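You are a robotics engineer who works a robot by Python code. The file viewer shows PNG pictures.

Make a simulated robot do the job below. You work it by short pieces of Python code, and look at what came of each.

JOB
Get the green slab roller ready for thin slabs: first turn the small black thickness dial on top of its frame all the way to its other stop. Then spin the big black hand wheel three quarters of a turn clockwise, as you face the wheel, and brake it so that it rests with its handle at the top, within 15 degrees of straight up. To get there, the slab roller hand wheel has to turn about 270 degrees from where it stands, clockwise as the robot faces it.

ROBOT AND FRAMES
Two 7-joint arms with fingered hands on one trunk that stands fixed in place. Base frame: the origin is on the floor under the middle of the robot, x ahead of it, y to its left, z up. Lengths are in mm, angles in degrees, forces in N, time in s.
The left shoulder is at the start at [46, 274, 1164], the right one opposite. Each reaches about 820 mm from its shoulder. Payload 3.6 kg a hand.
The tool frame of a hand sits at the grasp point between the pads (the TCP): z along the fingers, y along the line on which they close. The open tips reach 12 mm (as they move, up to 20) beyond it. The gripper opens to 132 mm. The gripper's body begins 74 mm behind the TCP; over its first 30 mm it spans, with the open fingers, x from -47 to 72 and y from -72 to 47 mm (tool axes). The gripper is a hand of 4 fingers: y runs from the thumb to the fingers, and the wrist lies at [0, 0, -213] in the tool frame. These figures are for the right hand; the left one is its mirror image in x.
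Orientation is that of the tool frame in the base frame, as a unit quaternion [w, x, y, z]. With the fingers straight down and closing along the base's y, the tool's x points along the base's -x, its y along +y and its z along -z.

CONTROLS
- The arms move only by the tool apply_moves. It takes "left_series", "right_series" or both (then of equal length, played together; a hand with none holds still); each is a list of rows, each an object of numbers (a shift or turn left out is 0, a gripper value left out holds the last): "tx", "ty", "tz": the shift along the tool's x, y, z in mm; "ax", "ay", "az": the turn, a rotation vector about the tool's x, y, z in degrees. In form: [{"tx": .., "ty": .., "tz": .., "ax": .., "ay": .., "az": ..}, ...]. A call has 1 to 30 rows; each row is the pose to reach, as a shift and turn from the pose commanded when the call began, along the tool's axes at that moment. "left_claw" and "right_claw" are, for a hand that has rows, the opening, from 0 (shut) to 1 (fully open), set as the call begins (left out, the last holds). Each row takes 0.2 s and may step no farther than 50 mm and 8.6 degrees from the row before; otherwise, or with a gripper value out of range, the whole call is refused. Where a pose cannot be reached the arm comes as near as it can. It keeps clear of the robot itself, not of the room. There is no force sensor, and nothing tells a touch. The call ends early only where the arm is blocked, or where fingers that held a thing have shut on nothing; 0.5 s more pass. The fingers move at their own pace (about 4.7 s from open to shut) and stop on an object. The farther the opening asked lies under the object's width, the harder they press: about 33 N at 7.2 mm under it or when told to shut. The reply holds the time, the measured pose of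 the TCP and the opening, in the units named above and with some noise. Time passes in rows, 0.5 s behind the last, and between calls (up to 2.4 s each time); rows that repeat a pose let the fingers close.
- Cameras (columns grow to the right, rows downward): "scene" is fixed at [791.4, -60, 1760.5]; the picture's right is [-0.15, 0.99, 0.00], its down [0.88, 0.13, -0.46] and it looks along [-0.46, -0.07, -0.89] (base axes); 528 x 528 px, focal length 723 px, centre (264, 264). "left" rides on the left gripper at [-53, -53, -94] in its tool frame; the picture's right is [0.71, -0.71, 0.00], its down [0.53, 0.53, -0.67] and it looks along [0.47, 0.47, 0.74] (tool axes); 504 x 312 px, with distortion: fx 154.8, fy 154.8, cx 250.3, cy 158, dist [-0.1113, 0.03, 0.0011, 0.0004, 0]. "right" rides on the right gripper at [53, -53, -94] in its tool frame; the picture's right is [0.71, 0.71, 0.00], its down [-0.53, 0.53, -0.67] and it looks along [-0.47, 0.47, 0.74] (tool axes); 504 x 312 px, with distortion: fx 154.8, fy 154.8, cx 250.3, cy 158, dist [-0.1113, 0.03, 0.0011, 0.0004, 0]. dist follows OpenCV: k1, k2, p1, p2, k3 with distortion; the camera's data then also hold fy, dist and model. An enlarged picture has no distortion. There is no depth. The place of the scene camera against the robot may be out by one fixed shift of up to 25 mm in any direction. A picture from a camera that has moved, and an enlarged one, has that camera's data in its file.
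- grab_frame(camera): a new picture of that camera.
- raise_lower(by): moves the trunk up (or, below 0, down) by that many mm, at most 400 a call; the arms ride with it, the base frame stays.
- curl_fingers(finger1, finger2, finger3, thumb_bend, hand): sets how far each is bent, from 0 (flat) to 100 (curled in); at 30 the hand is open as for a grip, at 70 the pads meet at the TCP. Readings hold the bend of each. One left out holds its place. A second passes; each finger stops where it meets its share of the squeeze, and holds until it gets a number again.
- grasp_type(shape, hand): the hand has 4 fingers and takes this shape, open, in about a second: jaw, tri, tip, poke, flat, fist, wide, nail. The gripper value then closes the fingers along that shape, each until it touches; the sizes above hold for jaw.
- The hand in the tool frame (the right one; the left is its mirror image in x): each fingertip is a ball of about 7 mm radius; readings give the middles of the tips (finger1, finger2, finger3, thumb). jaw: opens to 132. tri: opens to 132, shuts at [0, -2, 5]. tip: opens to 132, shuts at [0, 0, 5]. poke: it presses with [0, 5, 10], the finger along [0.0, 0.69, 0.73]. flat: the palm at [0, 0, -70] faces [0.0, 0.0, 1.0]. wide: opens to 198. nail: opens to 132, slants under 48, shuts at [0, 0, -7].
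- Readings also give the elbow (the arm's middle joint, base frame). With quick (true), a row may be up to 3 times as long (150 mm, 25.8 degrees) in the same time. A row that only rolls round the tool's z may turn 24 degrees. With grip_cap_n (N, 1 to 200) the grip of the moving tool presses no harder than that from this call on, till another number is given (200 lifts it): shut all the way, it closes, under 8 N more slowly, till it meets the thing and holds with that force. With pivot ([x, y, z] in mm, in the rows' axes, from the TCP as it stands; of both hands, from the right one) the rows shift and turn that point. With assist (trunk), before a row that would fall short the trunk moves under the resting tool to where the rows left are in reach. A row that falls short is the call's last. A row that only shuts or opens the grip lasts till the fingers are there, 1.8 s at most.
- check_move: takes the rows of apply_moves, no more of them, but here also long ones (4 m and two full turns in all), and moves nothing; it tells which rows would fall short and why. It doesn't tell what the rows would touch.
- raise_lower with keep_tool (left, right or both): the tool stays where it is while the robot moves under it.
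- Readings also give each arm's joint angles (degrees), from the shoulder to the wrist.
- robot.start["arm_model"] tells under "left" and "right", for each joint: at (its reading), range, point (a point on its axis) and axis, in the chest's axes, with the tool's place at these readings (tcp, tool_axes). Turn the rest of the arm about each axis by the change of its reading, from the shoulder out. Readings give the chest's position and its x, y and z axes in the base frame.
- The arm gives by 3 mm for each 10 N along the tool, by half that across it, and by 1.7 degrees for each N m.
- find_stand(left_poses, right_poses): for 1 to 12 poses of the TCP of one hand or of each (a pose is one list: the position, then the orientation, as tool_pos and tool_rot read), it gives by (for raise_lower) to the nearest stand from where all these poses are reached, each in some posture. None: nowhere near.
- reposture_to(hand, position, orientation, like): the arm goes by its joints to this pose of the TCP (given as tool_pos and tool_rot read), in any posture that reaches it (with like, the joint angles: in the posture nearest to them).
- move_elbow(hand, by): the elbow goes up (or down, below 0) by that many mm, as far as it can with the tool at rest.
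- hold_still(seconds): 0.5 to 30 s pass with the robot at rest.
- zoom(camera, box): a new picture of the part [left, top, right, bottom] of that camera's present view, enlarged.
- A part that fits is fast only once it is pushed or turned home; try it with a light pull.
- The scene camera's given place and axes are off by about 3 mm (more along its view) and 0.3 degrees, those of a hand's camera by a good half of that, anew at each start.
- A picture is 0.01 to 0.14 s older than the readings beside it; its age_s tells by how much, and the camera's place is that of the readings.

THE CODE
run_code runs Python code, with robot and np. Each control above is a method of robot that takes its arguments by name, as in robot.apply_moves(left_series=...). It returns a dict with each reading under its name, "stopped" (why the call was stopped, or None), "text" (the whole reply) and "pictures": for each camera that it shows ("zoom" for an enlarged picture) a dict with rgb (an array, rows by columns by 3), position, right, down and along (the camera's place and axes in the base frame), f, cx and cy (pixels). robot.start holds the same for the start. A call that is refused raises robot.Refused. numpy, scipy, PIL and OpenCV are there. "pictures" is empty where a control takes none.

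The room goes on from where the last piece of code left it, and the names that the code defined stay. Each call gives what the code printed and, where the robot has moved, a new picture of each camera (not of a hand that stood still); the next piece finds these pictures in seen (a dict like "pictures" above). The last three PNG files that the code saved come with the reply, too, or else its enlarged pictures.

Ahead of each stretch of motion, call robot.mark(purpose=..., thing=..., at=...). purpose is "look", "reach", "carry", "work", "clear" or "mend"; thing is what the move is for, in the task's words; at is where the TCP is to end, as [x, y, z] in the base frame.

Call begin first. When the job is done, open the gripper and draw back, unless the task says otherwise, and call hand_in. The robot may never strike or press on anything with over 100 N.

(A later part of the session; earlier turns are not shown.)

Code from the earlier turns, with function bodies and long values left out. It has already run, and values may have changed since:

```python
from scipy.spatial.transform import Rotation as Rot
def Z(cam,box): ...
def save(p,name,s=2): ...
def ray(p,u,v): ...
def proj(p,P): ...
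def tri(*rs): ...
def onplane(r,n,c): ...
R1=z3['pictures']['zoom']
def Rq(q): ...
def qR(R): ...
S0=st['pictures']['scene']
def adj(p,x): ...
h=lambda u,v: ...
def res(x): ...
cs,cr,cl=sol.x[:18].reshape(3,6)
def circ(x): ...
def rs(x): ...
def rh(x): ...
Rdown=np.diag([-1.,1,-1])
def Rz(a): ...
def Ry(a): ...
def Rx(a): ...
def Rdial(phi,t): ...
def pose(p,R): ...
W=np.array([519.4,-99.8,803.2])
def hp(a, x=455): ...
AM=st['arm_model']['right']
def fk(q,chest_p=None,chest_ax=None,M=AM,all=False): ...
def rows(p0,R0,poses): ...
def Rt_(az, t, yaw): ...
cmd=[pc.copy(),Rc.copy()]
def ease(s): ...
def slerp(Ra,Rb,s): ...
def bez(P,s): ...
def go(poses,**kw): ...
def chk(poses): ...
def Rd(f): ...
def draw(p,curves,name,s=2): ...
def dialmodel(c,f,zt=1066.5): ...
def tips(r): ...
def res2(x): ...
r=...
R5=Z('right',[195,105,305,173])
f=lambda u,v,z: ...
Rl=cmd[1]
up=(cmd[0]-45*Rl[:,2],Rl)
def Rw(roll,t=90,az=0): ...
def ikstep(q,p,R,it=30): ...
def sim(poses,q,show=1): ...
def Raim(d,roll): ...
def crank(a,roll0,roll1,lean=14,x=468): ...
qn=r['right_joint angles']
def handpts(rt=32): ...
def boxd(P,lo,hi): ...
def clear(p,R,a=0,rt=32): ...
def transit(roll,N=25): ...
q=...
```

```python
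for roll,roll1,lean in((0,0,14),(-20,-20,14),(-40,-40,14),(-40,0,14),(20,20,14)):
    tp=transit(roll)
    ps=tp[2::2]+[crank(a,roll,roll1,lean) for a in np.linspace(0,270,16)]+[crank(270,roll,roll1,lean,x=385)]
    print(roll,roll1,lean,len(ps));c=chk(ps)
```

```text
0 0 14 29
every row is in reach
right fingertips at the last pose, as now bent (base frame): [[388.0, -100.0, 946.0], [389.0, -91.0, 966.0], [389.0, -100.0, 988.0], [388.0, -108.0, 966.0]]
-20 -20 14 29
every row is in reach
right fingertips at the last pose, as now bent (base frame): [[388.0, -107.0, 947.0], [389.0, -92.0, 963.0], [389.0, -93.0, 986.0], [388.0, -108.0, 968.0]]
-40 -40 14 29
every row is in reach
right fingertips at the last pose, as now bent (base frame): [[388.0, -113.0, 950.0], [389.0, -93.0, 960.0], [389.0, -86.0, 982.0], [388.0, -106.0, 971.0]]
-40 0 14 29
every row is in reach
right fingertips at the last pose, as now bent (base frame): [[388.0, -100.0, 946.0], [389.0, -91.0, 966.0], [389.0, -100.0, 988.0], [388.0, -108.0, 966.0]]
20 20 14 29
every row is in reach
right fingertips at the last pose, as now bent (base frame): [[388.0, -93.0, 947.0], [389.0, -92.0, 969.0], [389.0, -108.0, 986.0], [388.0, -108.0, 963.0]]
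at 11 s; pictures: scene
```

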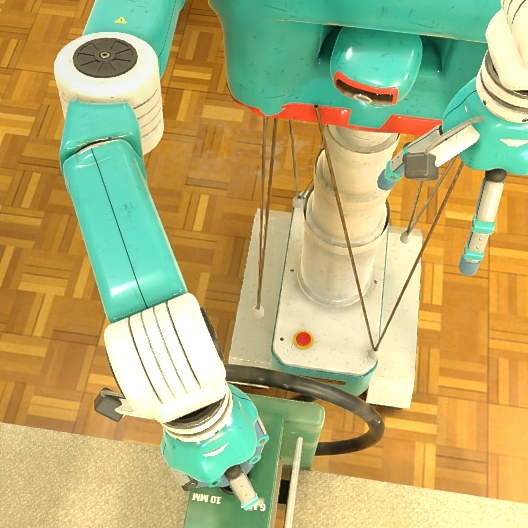

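```python
ROLL=-40
tp=transit(ROLL,24)
print(min(min(clear(p,R).values()) for p,R in tp[2:]),max(np.linalg.norm(a[0]-b[0]) for a,b in zip(tp,tp[1:])))
c=chk(tp)
if 'every row' in c['text']:
    robot.mark(purpose='clear',thing='thickness dial',at=cmd[0].tolist())
    r=go([(cmd[0],cmd[1])],right_claw=50/132)
    if r['stopped'] is None and r['right_finger_gap']>42:
        robot.mark(purpose='reach',thing='hand wheel handle',at=hp(0,468).tolist())
        r=go(tp)
Sg=Z('scene',[208,450,260,502]);draw(adj(Sg,cs),dialmodel([649.6,-99.8],35.),'b.png')
Sh=Z('scene',[90,270,230,410]);T=tips(r);draw(adj(Sh,cs),[[t] for t in T]+[[hp(0,425),hp(0,508)]],'a.png')
R7=Z('right',[170,70,330,190]);draw(R7,[[t] for t in T]+[[hp(0,425),hp(0,508)]],'c.png')
```

```text
26.0 47.823761123039574
every row is in reach
right fingertips at the last pose, as now bent (base frame): [[396.0, -273.0, 790.0], [397.0, -254.0, 800.0], [397.0, -246.0, 822.0], [396.0, -267.0, 810.0]]
time_s: 12.5
left_tool_pos: [412.5, 76.1, 1225.7]
left_tool_rot: [-0.001, 0.0, 1.0, 0.0]
left_finger_gap: 132.0
left_shape: jaw
left_bend: [30.0, 30.0, 30.0, 30.0]
left_fingertips: [[-73.1, -0.3, 4.9], [0.1, 73.5, 5.0], [73.3, 0.7, 5.5], [-0.3, -72.2, 5.4]]
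left_joint angles: [113.2, 37.5, -57.2, 79.4, -66.8, 115.0, -14.4]
left_elbow: [319.7, 316.7, 1304.4]
right_tool_pos: [647.4, -101.1, 1065.6]
right_tool_rot: [0.109, -0.338, 0.932, 0.076]
right_finger_gap: 51.7
right_shape: jaw
right_bend: [54.0, 55.0, 54.0, 54.0]
right_fingertips: [[33.0, 0.3, 6.3], [0.3, 31.0, 5.0], [-32.9, -0.3, 5.1], [0.1, -31.2, 4.5]]
right_joint angles: [101.7, 24.0, -73.4, 32.5, 102.1, -85.8, -99.7]
right_elbow: [355.0, -262.7, 1222.7]
right joints allow a turn about the tool's z of: [270.0, -70.0]
trunk travel left (down, up): [-415.0, 261.0]
chest position: [7.4, 0.4, 1137.5]
chest axes: [[0.9994, 0.0, -0.0333], [0.0, 1.0, 0.0], [0.0333, 0.0, 0.9994]]
aim [ 649.26 -100.76 1063.53] [0.107, -0.3383, 0.9319, 0.0748]
time_s: 17.5
left_tool_pos: [412.1, 74.3, 1226.9]
left_tool_rot: [-0.001, 0.0, 1.0, 0.0]
left_finger_gap: 132.0
left_shape: jaw
left_bend: [30.0, 30.0, 30.0, 30.0]
left_fingertips: [[-73.1, -0.3, 4.9], [0.1, 73.5, 5.0], [73.3, 0.7, 5.5], [-0.3, -72.2, 5.4]]
left_joint angles: [113.4, 37.5, -57.2, 79.2, -66.8, 115.2, -14.5]
left_elbow: [322.6, 314.7, 1307.0]
right_tool_pos: [390.7, -261.4, 806.8]
right_tool_rot: [0.664, -0.241, 0.665, -0.241]
right_finger_gap: 51.4
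right_shape: jaw
right_bend: [55.0, 55.0, 55.0, 54.0]
right_fingertips: [[31.5, 0.2, 5.5], [0.3, 31.0, 5.0], [-31.6, -0.5, 5.2], [0.1, -31.2, 4.5]]
right_joint angles: [25.3, 53.9, -88.5, 117.7, -65.9, -85.7, -14.9]
right_elbow: [143.2, -509.9, 955.0]
right joints allow a turn about the tool's z of: [190.0, -170.0]
trunk travel left (down, up): [-415.0, 261.0]
chest position: [7.4, 0.4, 1137.4]
chest axes: [[0.9994, 0.0002, -0.0332], [-0.0002, 1.0, 0.0], [0.0332, 0.0, 0.9994]]
aim [ 392.  -260.1  803.2] [0.6645, -0.2418, 0.6645, -0.2418]
at 18 s; pictures: scene, right, b.png, a.png, c.png
```

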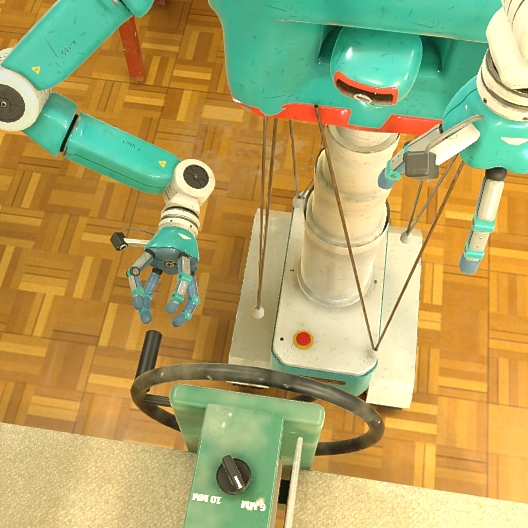

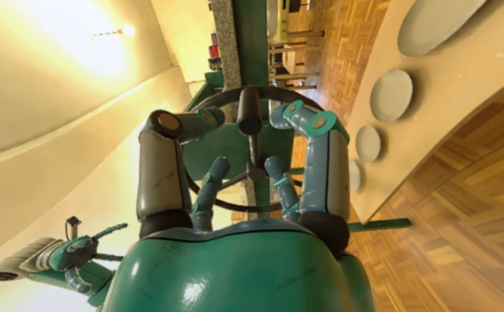

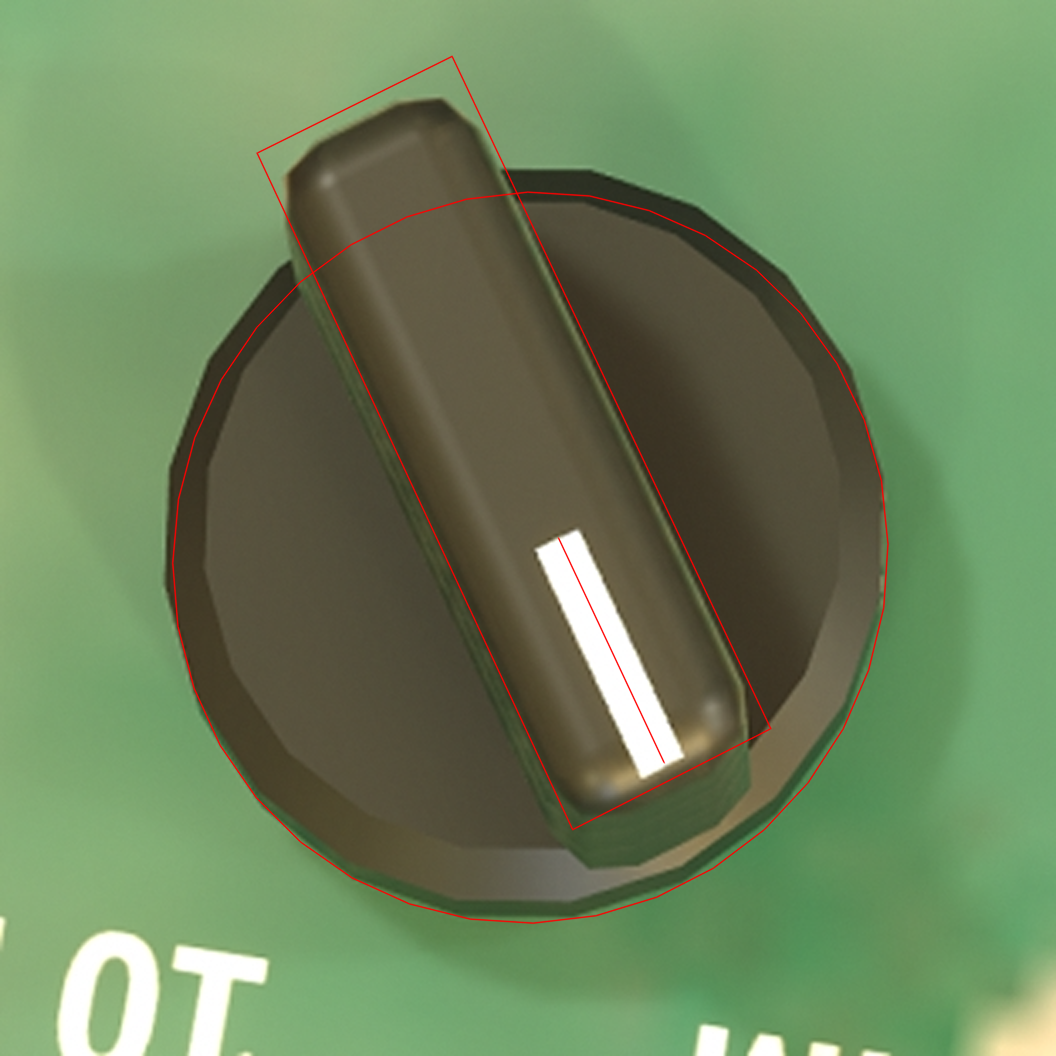

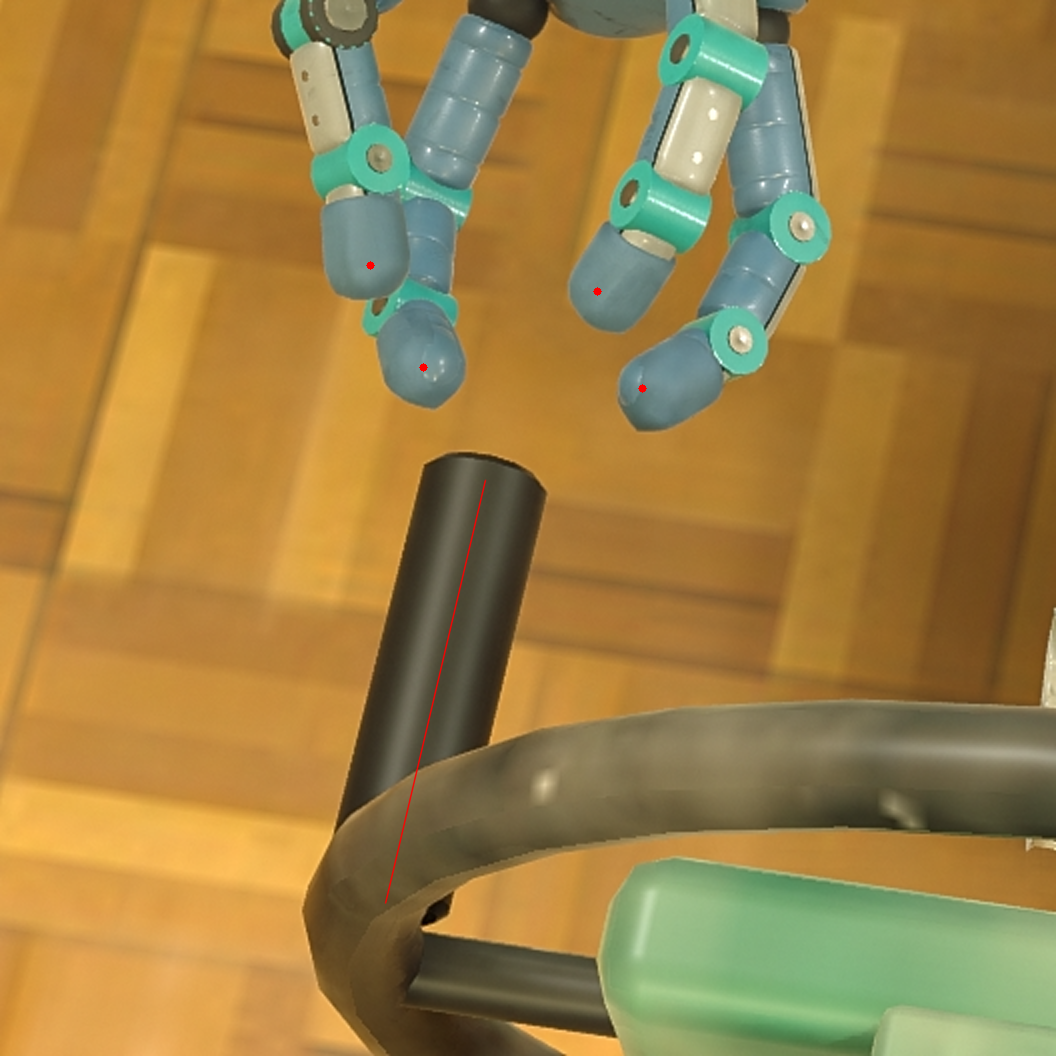

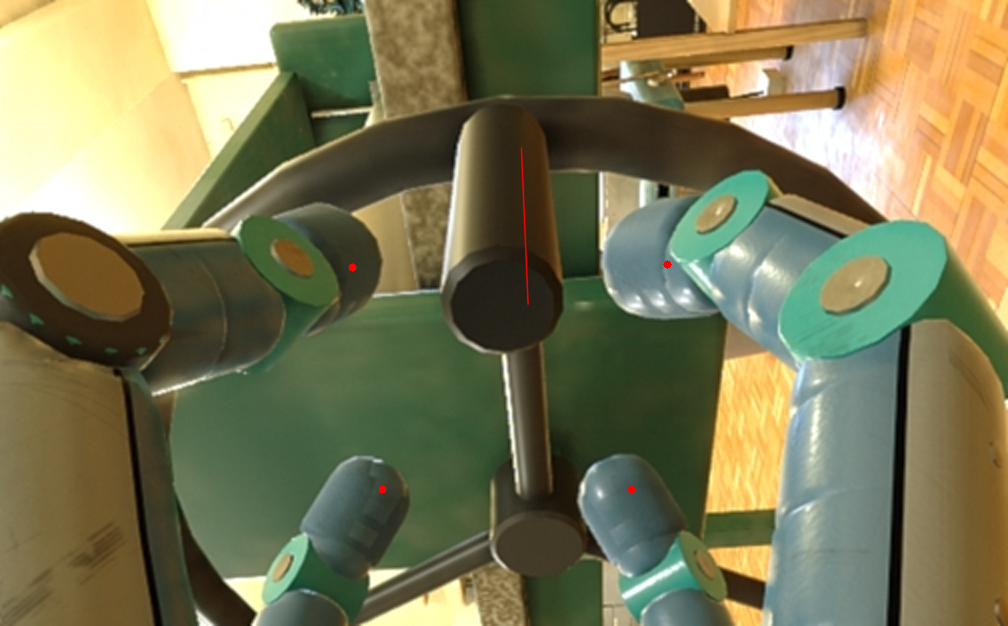

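```python
print(onplane(ray(R7,*h(538,543)),[0,1,0],-99.8),onplane(ray(R7,*h(502,299)),[1,0,0],425.4))
WC=np.array([0,0.9,-1.2])   # aim offset, from readings and the hand camera
def cr_(a,x=468):
    p,R=crank(a,ROLL,ROLL,14,x);return p+WC+[5,0,0]-5*R[:,2],R
p0=cmd[0].copy();p1,R1_=cr_(0)
ap=[(p0+(p1-p0)*ease(i/6),R1_) for i in range(1,7)]
c=chk([ap[-1]]+[cr_(a) for a in range(10,271,10)]+[cr_(270,385)])
if 'every row' in c['text']:
    r=go(ap)
    if r['stopped'] is None:
        r=go([(p1,R1_)],right_claw=22/132,grip_cap_n=30)
R7=Z('right',[170,70,330,190]);save(R7,'a.png')
```

```text
[508.51 -99.8  808.52] [ 425.4  -261.4   807.98]
every row is in reach
right fingertips at the last pose, as now bent (base frame): [[389.0, -120.0, 940.0], [389.0, -76.0, 945.0], [389.0, -79.0, 989.0], [389.0, -124.0, 985.0]]
time_s: 19.2
left_tool_pos: [412.3, 74.3, 1226.6]
left_tool_rot: [-0.001, 0.0, 1.0, 0.0]
left_finger_gap: 132.0
left_shape: jaw
left_bend: [30.0, 30.0, 30.0, 30.0]
left_fingertips: [[-73.1, -0.3, 4.9], [0.1, 73.5, 5.0], [73.3, 0.7, 5.5], [-0.3, -72.2, 5.4]]
left_joint angles: [113.3, 37.5, -57.2, 79.3, -66.8, 115.1, -14.5]
left_elbow: [322.6, 314.7, 1307.0]
right_tool_pos: [467.2, -259.5, 804.5]
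right_tool_rot: [0.664, -0.242, 0.665, -0.24]
right_finger_gap: 51.4
right_shape: jaw
right_bend: [55.0, 55.0, 55.0, 54.0]
right_fingertips: [[31.5, 0.2, 5.5], [0.3, 31.0, 5.0], [-31.6, -0.5, 5.2], [0.1, -31.2, 4.5]]
right_joint angles: [31.9, 51.2, -84.3, 108.5, -58.3, -78.0, -11.9]
right_elbow: [181.6, -496.9, 959.3]
right joints allow a turn about the tool's z of: [200.0, -200.0]
trunk travel left (down, up): [-415.0, 261.0]
chest position: [9.5, 0.4, 1137.0]
chest axes: [[0.9995, 0.0002, -0.0331], [-0.0002, 1.0, 0.0], [0.0331, 0.0, 0.9995]]
aim [ 468.  -259.2  802. ] [0.6645, -0.2418, 0.6645, -0.2418]
time_s: 20.5
left_tool_pos: [412.5, 74.3, 1226.7]
left_tool_rot: [-0.001, 0.0, 1.0, 0.0]
left_finger_gap: 132.0
left_shape: jaw
left_bend: [30.0, 30.0, 30.0, 30.0]
left_fingertips: [[-73.1, -0.3, 4.9], [0.1, 73.5, 5.0], [73.3, 0.7, 5.5], [-0.3, -72.2, 5.4]]
left_joint angles: [113.3, 37.5, -57.2, 79.3, -66.8, 115.1, -14.5]
left_elbow: [322.6, 314.7, 1307.0]
right_tool_pos: [467.8, -259.3, 806.2]
right_tool_rot: [0.664, -0.242, 0.666, -0.241]
right_finger_gap: 25.5
right_shape: jaw
right_bend: [65.0, 66.0, 66.0, 63.0]
right_fingertips: [[16.5, 0.1, 3.7], [-0.2, 15.7, 3.0], [-15.9, -0.2, 3.1], [0.1, -15.9, 2.7]]
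right_joint angles: [32.0, 51.2, -84.2, 108.4, -58.2, -78.0, -12.0]
right_elbow: [179.7, -493.1, 958.8]
right joints allow a turn about the tool's z of: [200.0, -200.0]
trunk travel left (down, up): [-415.0, 261.0]
chest position: [9.7, 0.4, 1137.0]
chest axes: [[0.9994, 0.0001, -0.0333], [-0.0001, 1.0, 0.0], [0.0333, 0.0, 0.9994]]
aim [ 468.  -259.2  802. ] [0.6645, -0.2418, 0.6645, -0.2418]
at 20 s; pictures: scene, right, a.png
```

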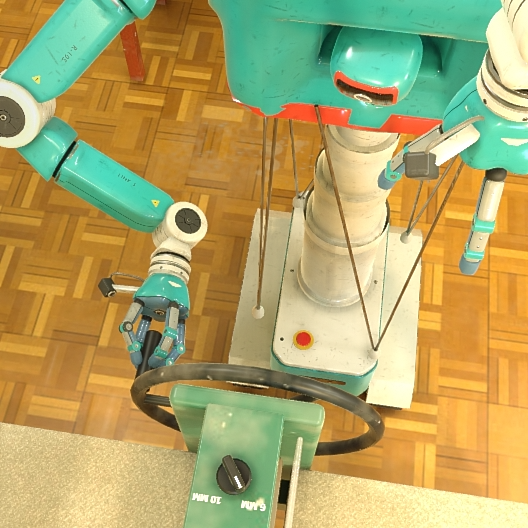

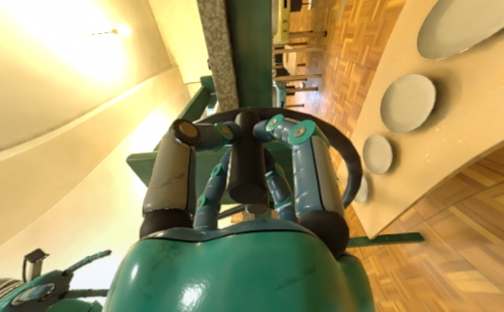

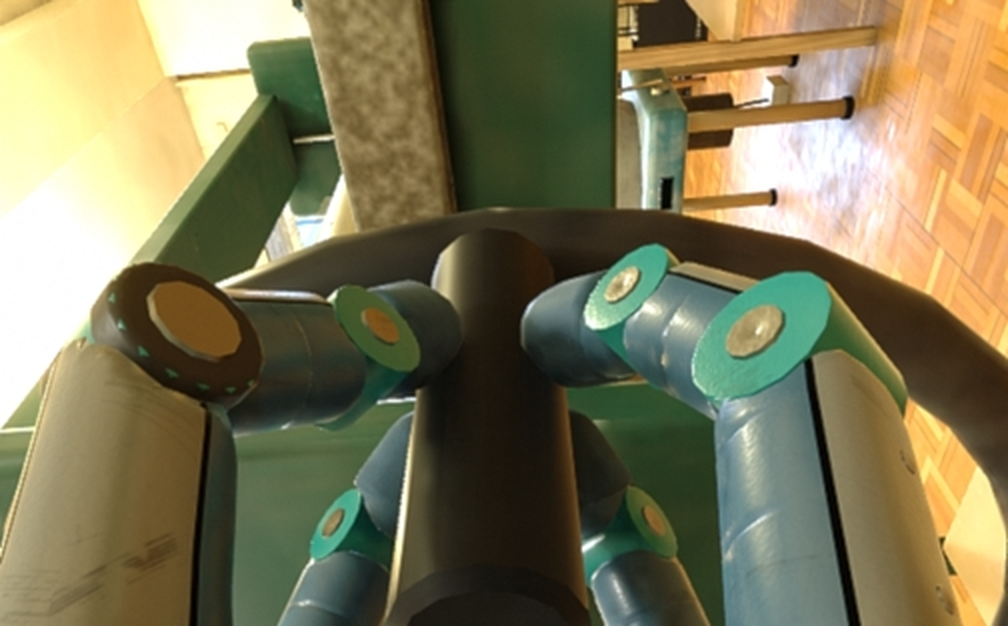

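```python
N=30
v=np.array([min(1,(i+.5)/6,(N-i-.5)/8) for i in range(N)]);A=270*np.cumsum(v)/v.sum()
cp=[cr_(a) for a in A]
print(A, min(min(v for k,v in clear(p,R,a,17).items() if k!='handle') for (p,R),a in zip(cp,A)))
c=chk(cp)
if 'every row' in c['text']:
    robot.mark(purpose='work',thing='hand wheel',at=cp[-1][0].tolist())
    r=go(cp,right_claw=25/132)
R7=Z('right',[170,70,330,190]);save(R7,'a.png')
Sh=Z('scene',[190,260,350,420]);T=tips(r);draw(adj(Sh,cs),[[t] for t in T]+[[hp(a,425),hp(a,508)] for a in(255,270,285)],'b.png')
```

```text
[  0.98   3.91   8.8   15.65  24.46  35.22  46.96  58.7   70.43  82.17
  93.91 105.65 117.39 129.13 140.87 152.61 164.35 176.09 187.83 199.57
 211.3  223.04 234.05 243.59 251.66 258.26 263.4  267.07 269.27 270.  ] 24.0
every row is in reach
right fingertips at the last pose, as now bent (base frame): [[471.0, -109.0, 952.0], [470.0, -88.0, 955.0], [470.0, -90.0, 976.0], [470.0, -111.0, 975.0]]
time_s: 27.0
left_tool_pos: [412.9, 76.2, 1226.0]
left_tool_rot: [-0.002, 0.0, 1.0, 0.0]
left_finger_gap: 132.0
left_shape: jaw
left_bend: [30.0, 30.0, 30.0, 30.0]
left_fingertips: [[-73.1, -0.3, 4.9], [0.1, 73.5, 5.0], [73.3, 0.7, 5.5], [-0.3, -72.2, 5.4]]
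left_joint angles: [113.2, 37.5, -57.2, 79.4, -66.8, 115.1, -14.5]
left_elbow: [322.6, 314.7, 1307.0]
right_tool_pos: [467.2, -96.0, 966.3]
right_tool_rot: [0.666, -0.241, 0.665, -0.237]
right_finger_gap: 24.5
right_shape: jaw
right_bend: [68.0, 61.0, 64.0, 63.0]
right_fingertips: [[11.8, 0.1, 1.7], [0.2, 20.9, 6.1], [-17.1, -0.3, 3.9], [0.0, -14.3, 3.4]]
right_joint angles: [40.5, 28.8, -69.8, 124.8, -43.8, -91.9, -51.9]
right_elbow: [244.1, -381.7, 928.4]
right joints allow a turn about the tool's z of: [210.0, -160.0]
trunk travel left (down, up): [-415.0, 261.0]
chest position: [8.3, 0.7, 1138.3]
chest axes: [[0.9994, 0.0, -0.0339], [0.0, 1.0, -0.0008], [0.0339, 0.0008, 0.9994]]
aim [468.  -98.9 962.3] [0.6645, -0.2418, 0.6645, -0.2418]
at 27 s; pictures: scene, right, a.png, b.png
```

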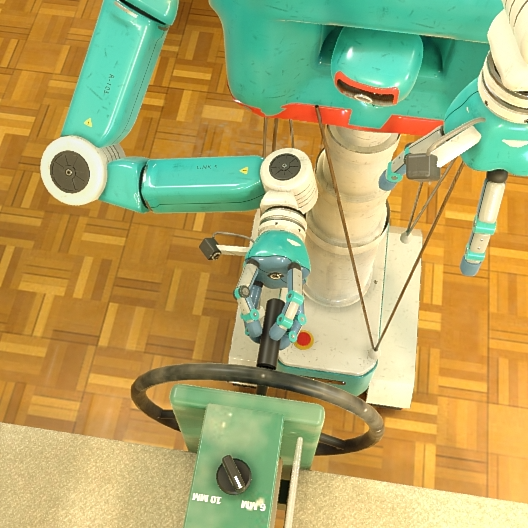

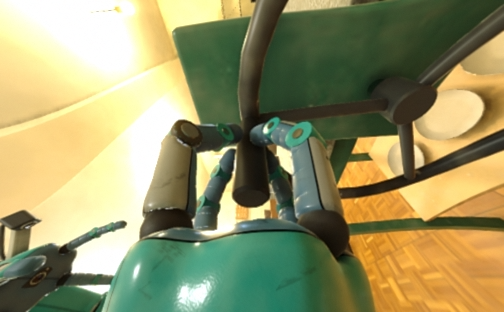

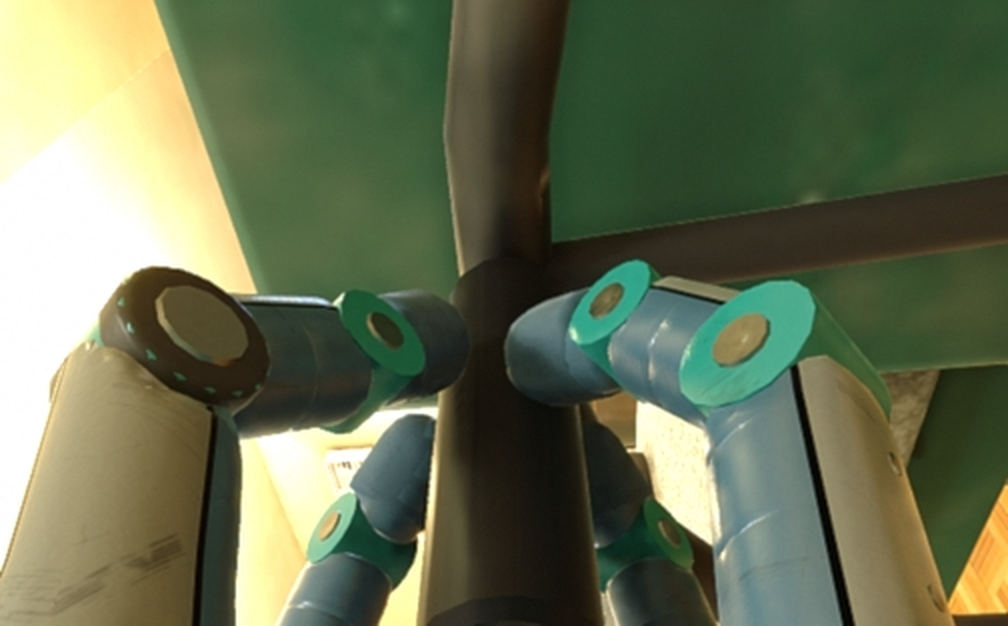

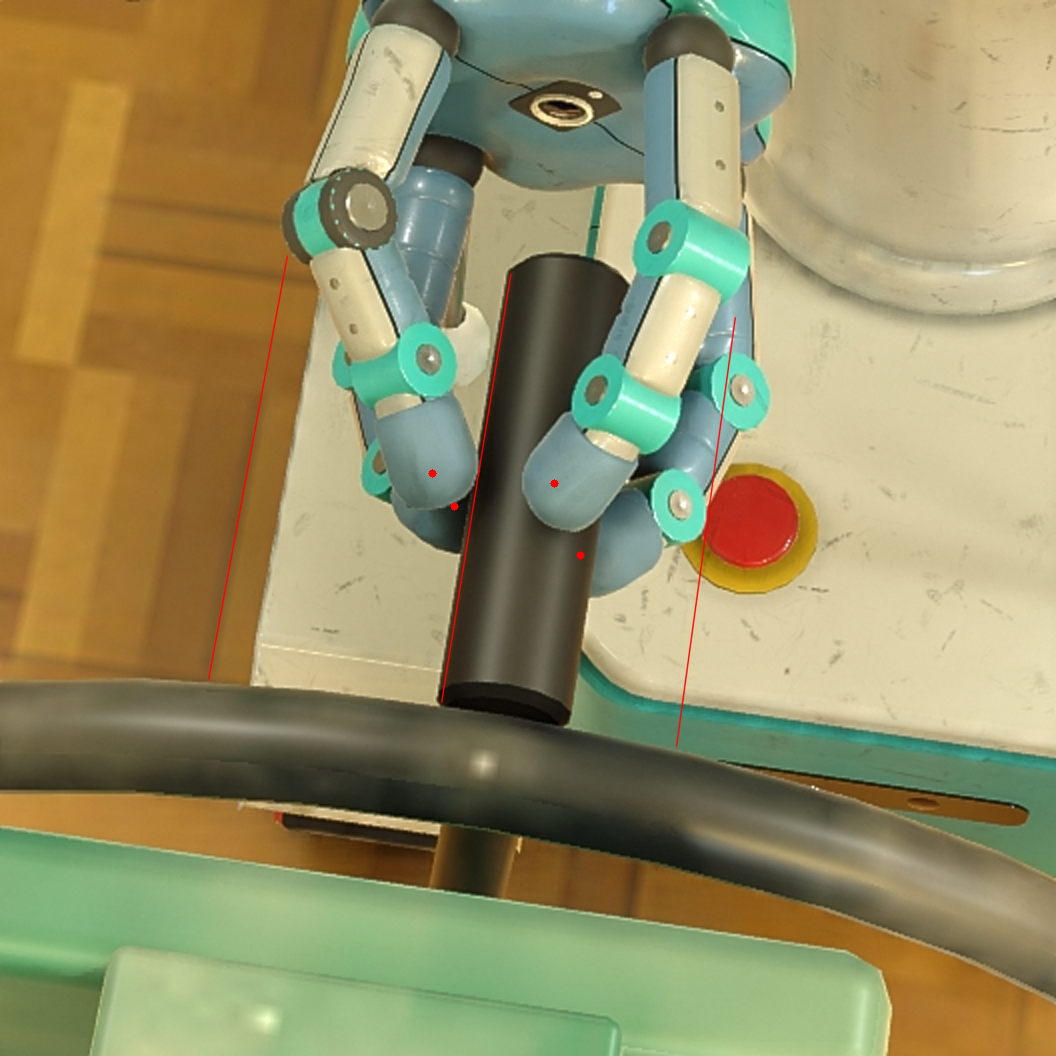

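```python
Sh0=Z('scene',[190,260,350,420]);draw(adj(Sh0,cs),[[hp(a,425),hp(a,508)] for a in(255,270,285)],'a.png')
robot.mark(purpose='clear',thing='hand wheel handle',at=[370,-150,940])
r=go([(cmd[0],cmd[1])],right_claw=64/132)
Sh=Z('scene',[190,260,350,420]);T=tips(r);draw(adj(Sh,cs),[[t] for t in T]+[[hp(a,425),hp(a,508)] for a in(255,270,285)],'b.png')
```

```text
time_s: 28.3
left_tool_pos: [411.3, 74.8, 1226.8]
left_tool_rot: [-0.001, 0.0, 1.0, 0.0]
left_finger_gap: 132.0
left_shape: jaw
left_bend: [30.0, 30.0, 30.0, 30.0]
left_fingertips: [[-73.1, -0.3, 4.9], [0.1, 73.5, 5.0], [73.3, 0.7, 5.5], [-0.3, -72.2, 5.4]]
left_joint angles: [113.2, 37.5, -57.2, 79.4, -66.8, 115.0, -14.5]
left_elbow: [322.6, 314.7, 1307.0]
right_tool_pos: [467.2, -99.4, 965.9]
right_tool_rot: [0.664, -0.242, 0.665, -0.243]
right_finger_gap: 63.0
right_shape: jaw
right_bend: [51.0, 51.0, 51.0, 51.0]
right_fingertips: [[38.7, 0.3, 4.5], [-0.3, 38.6, 5.3], [-38.6, -0.3, 4.7], [-0.1, -38.6, 4.9]]
right_joint angles: [40.4, 29.1, -69.8, 124.6, -43.9, -92.1, -51.9]
right_elbow: [241.3, -383.8, 928.0]
right joints allow a turn about the tool's z of: [210.0, -160.0]
trunk travel left (down, up): [-415.0, 261.0]
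chest position: [6.7, -0.4, 1137.3]
chest axes: [[0.9995, 0.0, -0.0331], [0.0, 1.0, 0.0], [0.0331, 0.0, 0.9995]]
aim [468.  -98.9 962.3] [0.6645, -0.2418, 0.6645, -0.2418]
at 28 s; pictures: scene, right, a.png, b.png
```

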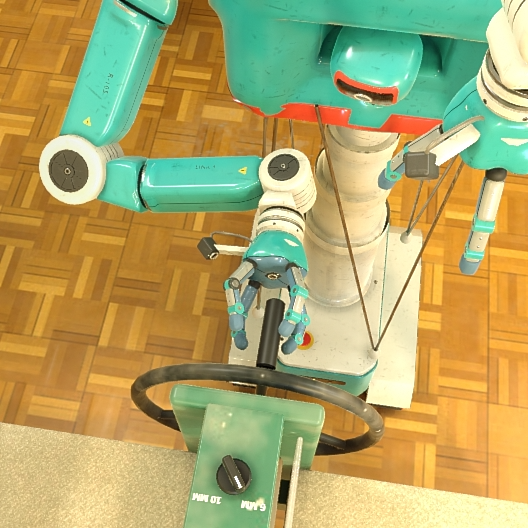

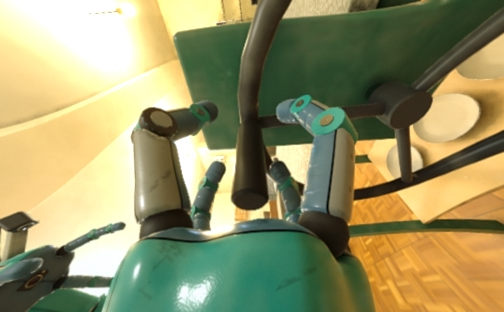

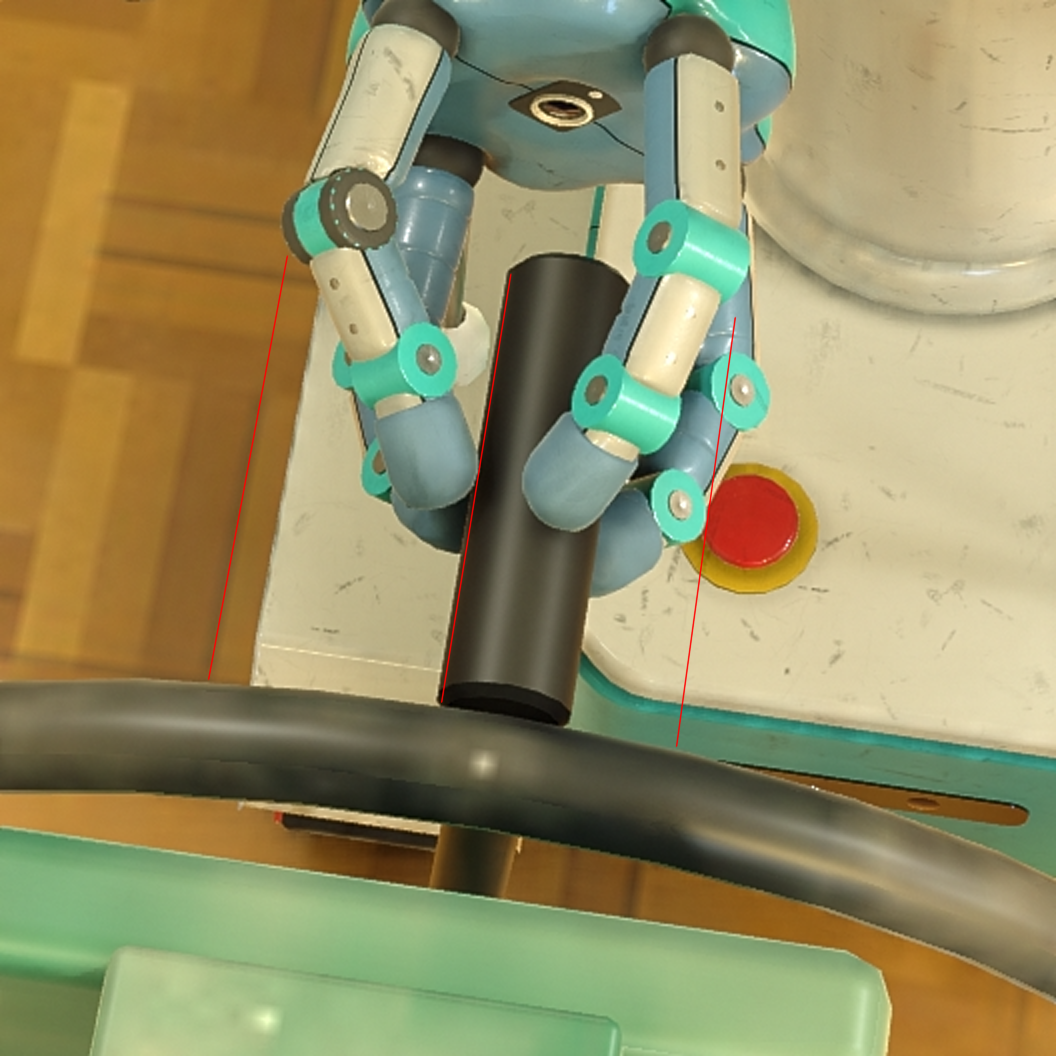

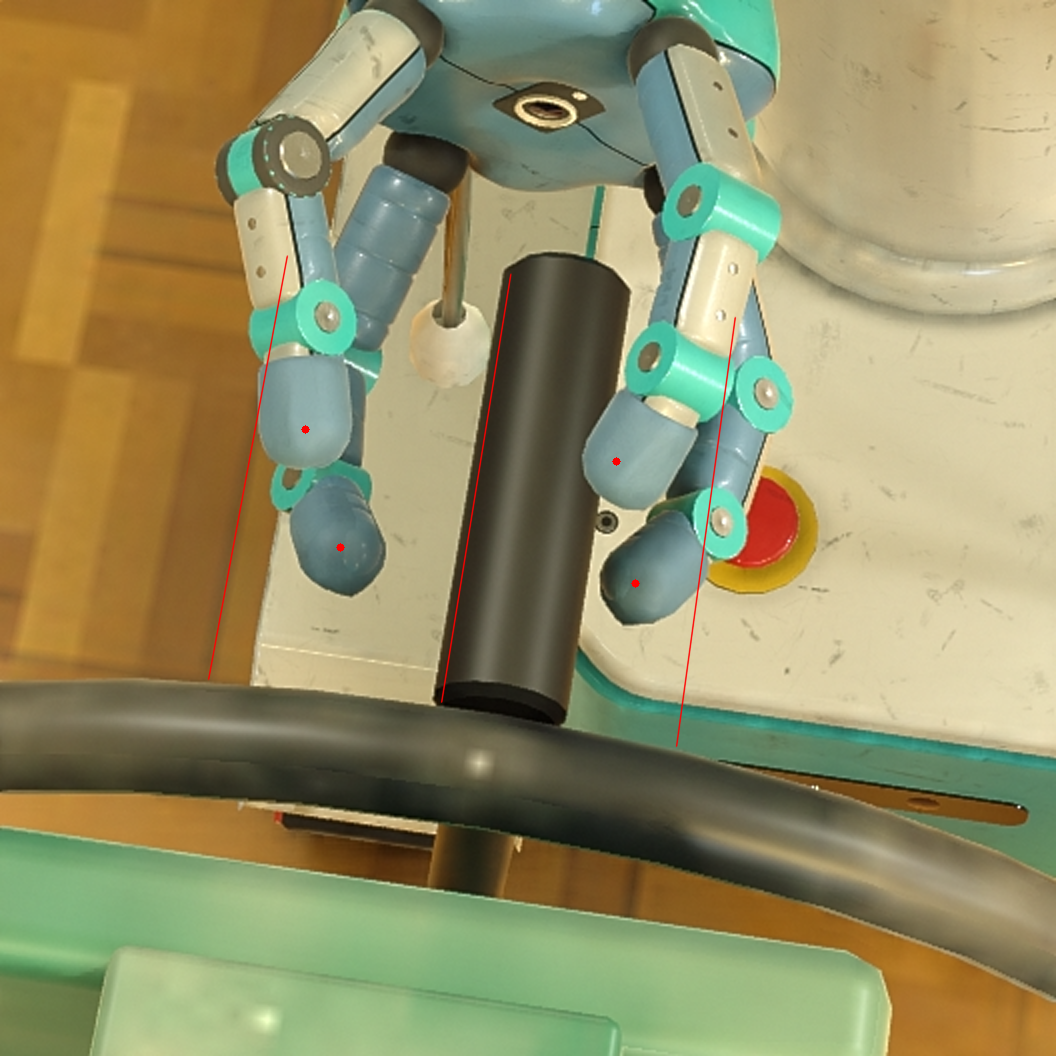

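```python
p0=cmd[0].copy();Rk=cmd[1];pe=np.array([355.,-215,890])
N=12
bp=[(bez([p0,p0-[110,0,0],[365,-130,940],pe],ease(i/N)),Rk) for i in range(1,N+1)]
print([(p.round().tolist(),clear(p,R,266.2,38.6)['handle']) for p,R in bp])
c=chk(bp)
if 'every row' in c['text']:
    robot.mark(purpose='clear',thing='hand wheel handle',at=pe.tolist())
    r=go(bp,right_claw=1)
Sh=Z('scene',[190,260,350,420]);draw(adj(Sh,cs),[[hp(a,425),hp(a,508)] for a in(255,270,285)],'b.png')
Sg=Z('scene',[185,435,278,528]);draw(adj(Sg,cs),dialmodel([649.6,-99.8],35.),'a.png')
```

```text
[([462.0, -99.0, 962.0], 12.0), ([445.0, -99.0, 962.0], 12.0), ([424.0, -101.0, 961.0], 10.0), ([404.0, -106.0, 958.0], 13.0), ([386.0, -113.0, 953.0], 26.0), ([374.0, -125.0, 945.0], 38.0), ([366.0, -141.0, 935.0], 48.0), ([362.0, -159.0, 923.0], 60.0), ([359.0, -179.0, 911.0], 75.0), ([357.0, -197.0, 901.0], 92.0), ([356.0, -210.0, 893.0], 104.0), ([355.0, -215.0, 890.0], 109.0)]
every row is in reach
right fingertips at the last pose, as now bent (base frame): [[359.0, -240.0, 863.0], [359.0, -186.0, 868.0], [359.0, -190.0, 922.0], [359.0, -244.0, 916.0]]
time_s: 30.9
left_tool_pos: [411.1, 74.8, 1227.1]
left_tool_rot: [-0.001, 0.0, 1.0, 0.0]
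left_finger_gap: 132.0
left_shape: jaw
left_bend: [30.0, 30.0, 30.0, 30.0]
left_fingertips: [[-73.1, -0.3, 4.9], [0.1, 73.5, 5.0], [73.3, 0.7, 5.5], [-0.3, -72.2, 5.4]]
left_joint angles: [113.3, 37.5, -57.2, 79.4, -66.8, 115.1, -14.5]
left_elbow: [322.6, 314.7, 1307.0]
right_tool_pos: [353.9, -214.0, 891.3]
right_tool_rot: [0.664, -0.242, 0.665, -0.241]
right_finger_gap: 130.7
right_shape: jaw
right_bend: [30.0, 30.0, 30.0, 31.0]
right_fingertips: [[72.8, 0.2, 4.4], [-0.6, 72.7, 5.4], [-72.3, -0.3, 5.0], [0.2, -72.6, 5.0]]
right_joint angles: [20.5, 51.0, -82.2, 136.9, -66.2, -89.8, -37.1]
right_elbow: [127.1, -501.4, 937.1]
right joints allow a turn about the tool's z of: [220.0, -150.0]
trunk travel left (down, up): [-415.0, 261.0]
chest position: [6.5, -0.5, 1137.2]
chest axes: [[0.9995, 0.0, -0.033], [0.0, 1.0, 0.0001], [0.033, -0.0001, 0.9995]]
aim [ 355. -215.  890.] [0.6645, -0.2418, 0.6645, -0.2418]
at 31 s; pictures: scene, right, b.png, a.png
```

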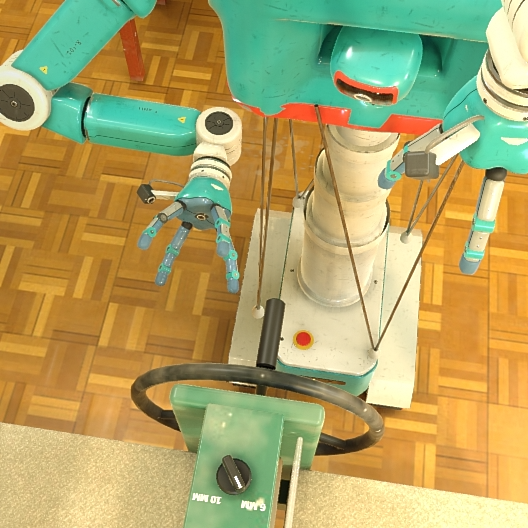

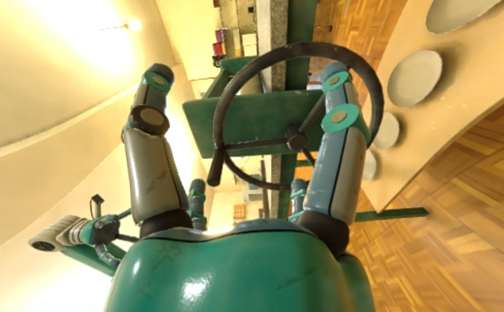

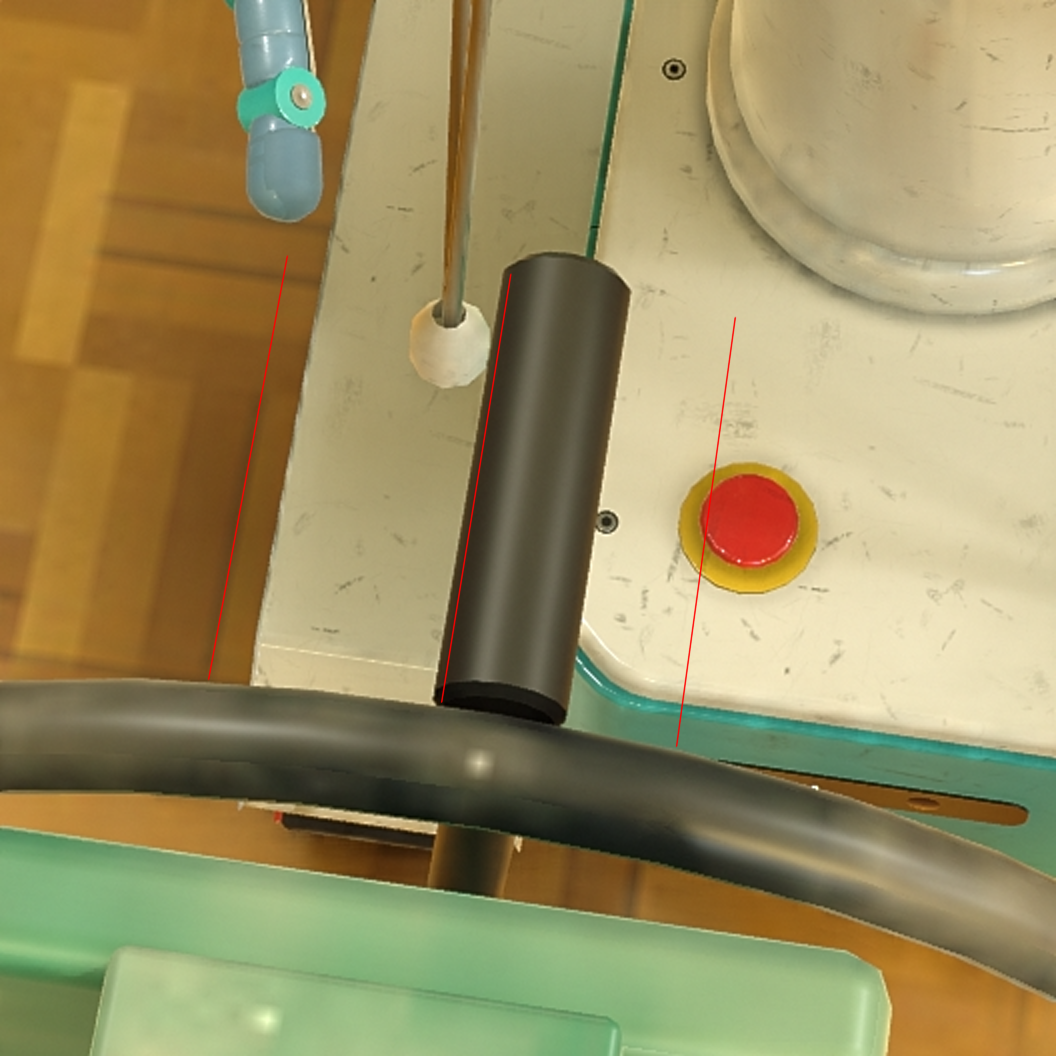

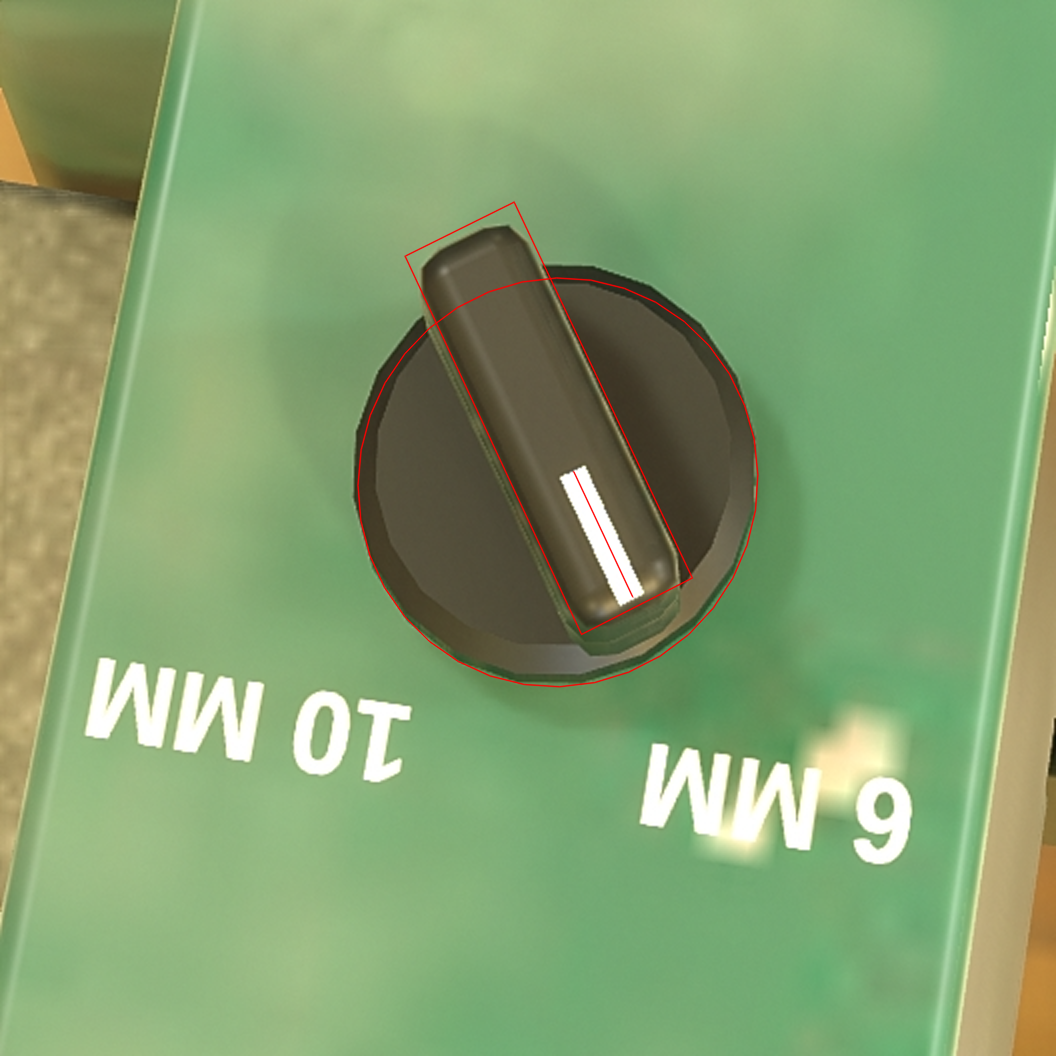

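Request:
hand_in()

```text
Handed in.
```

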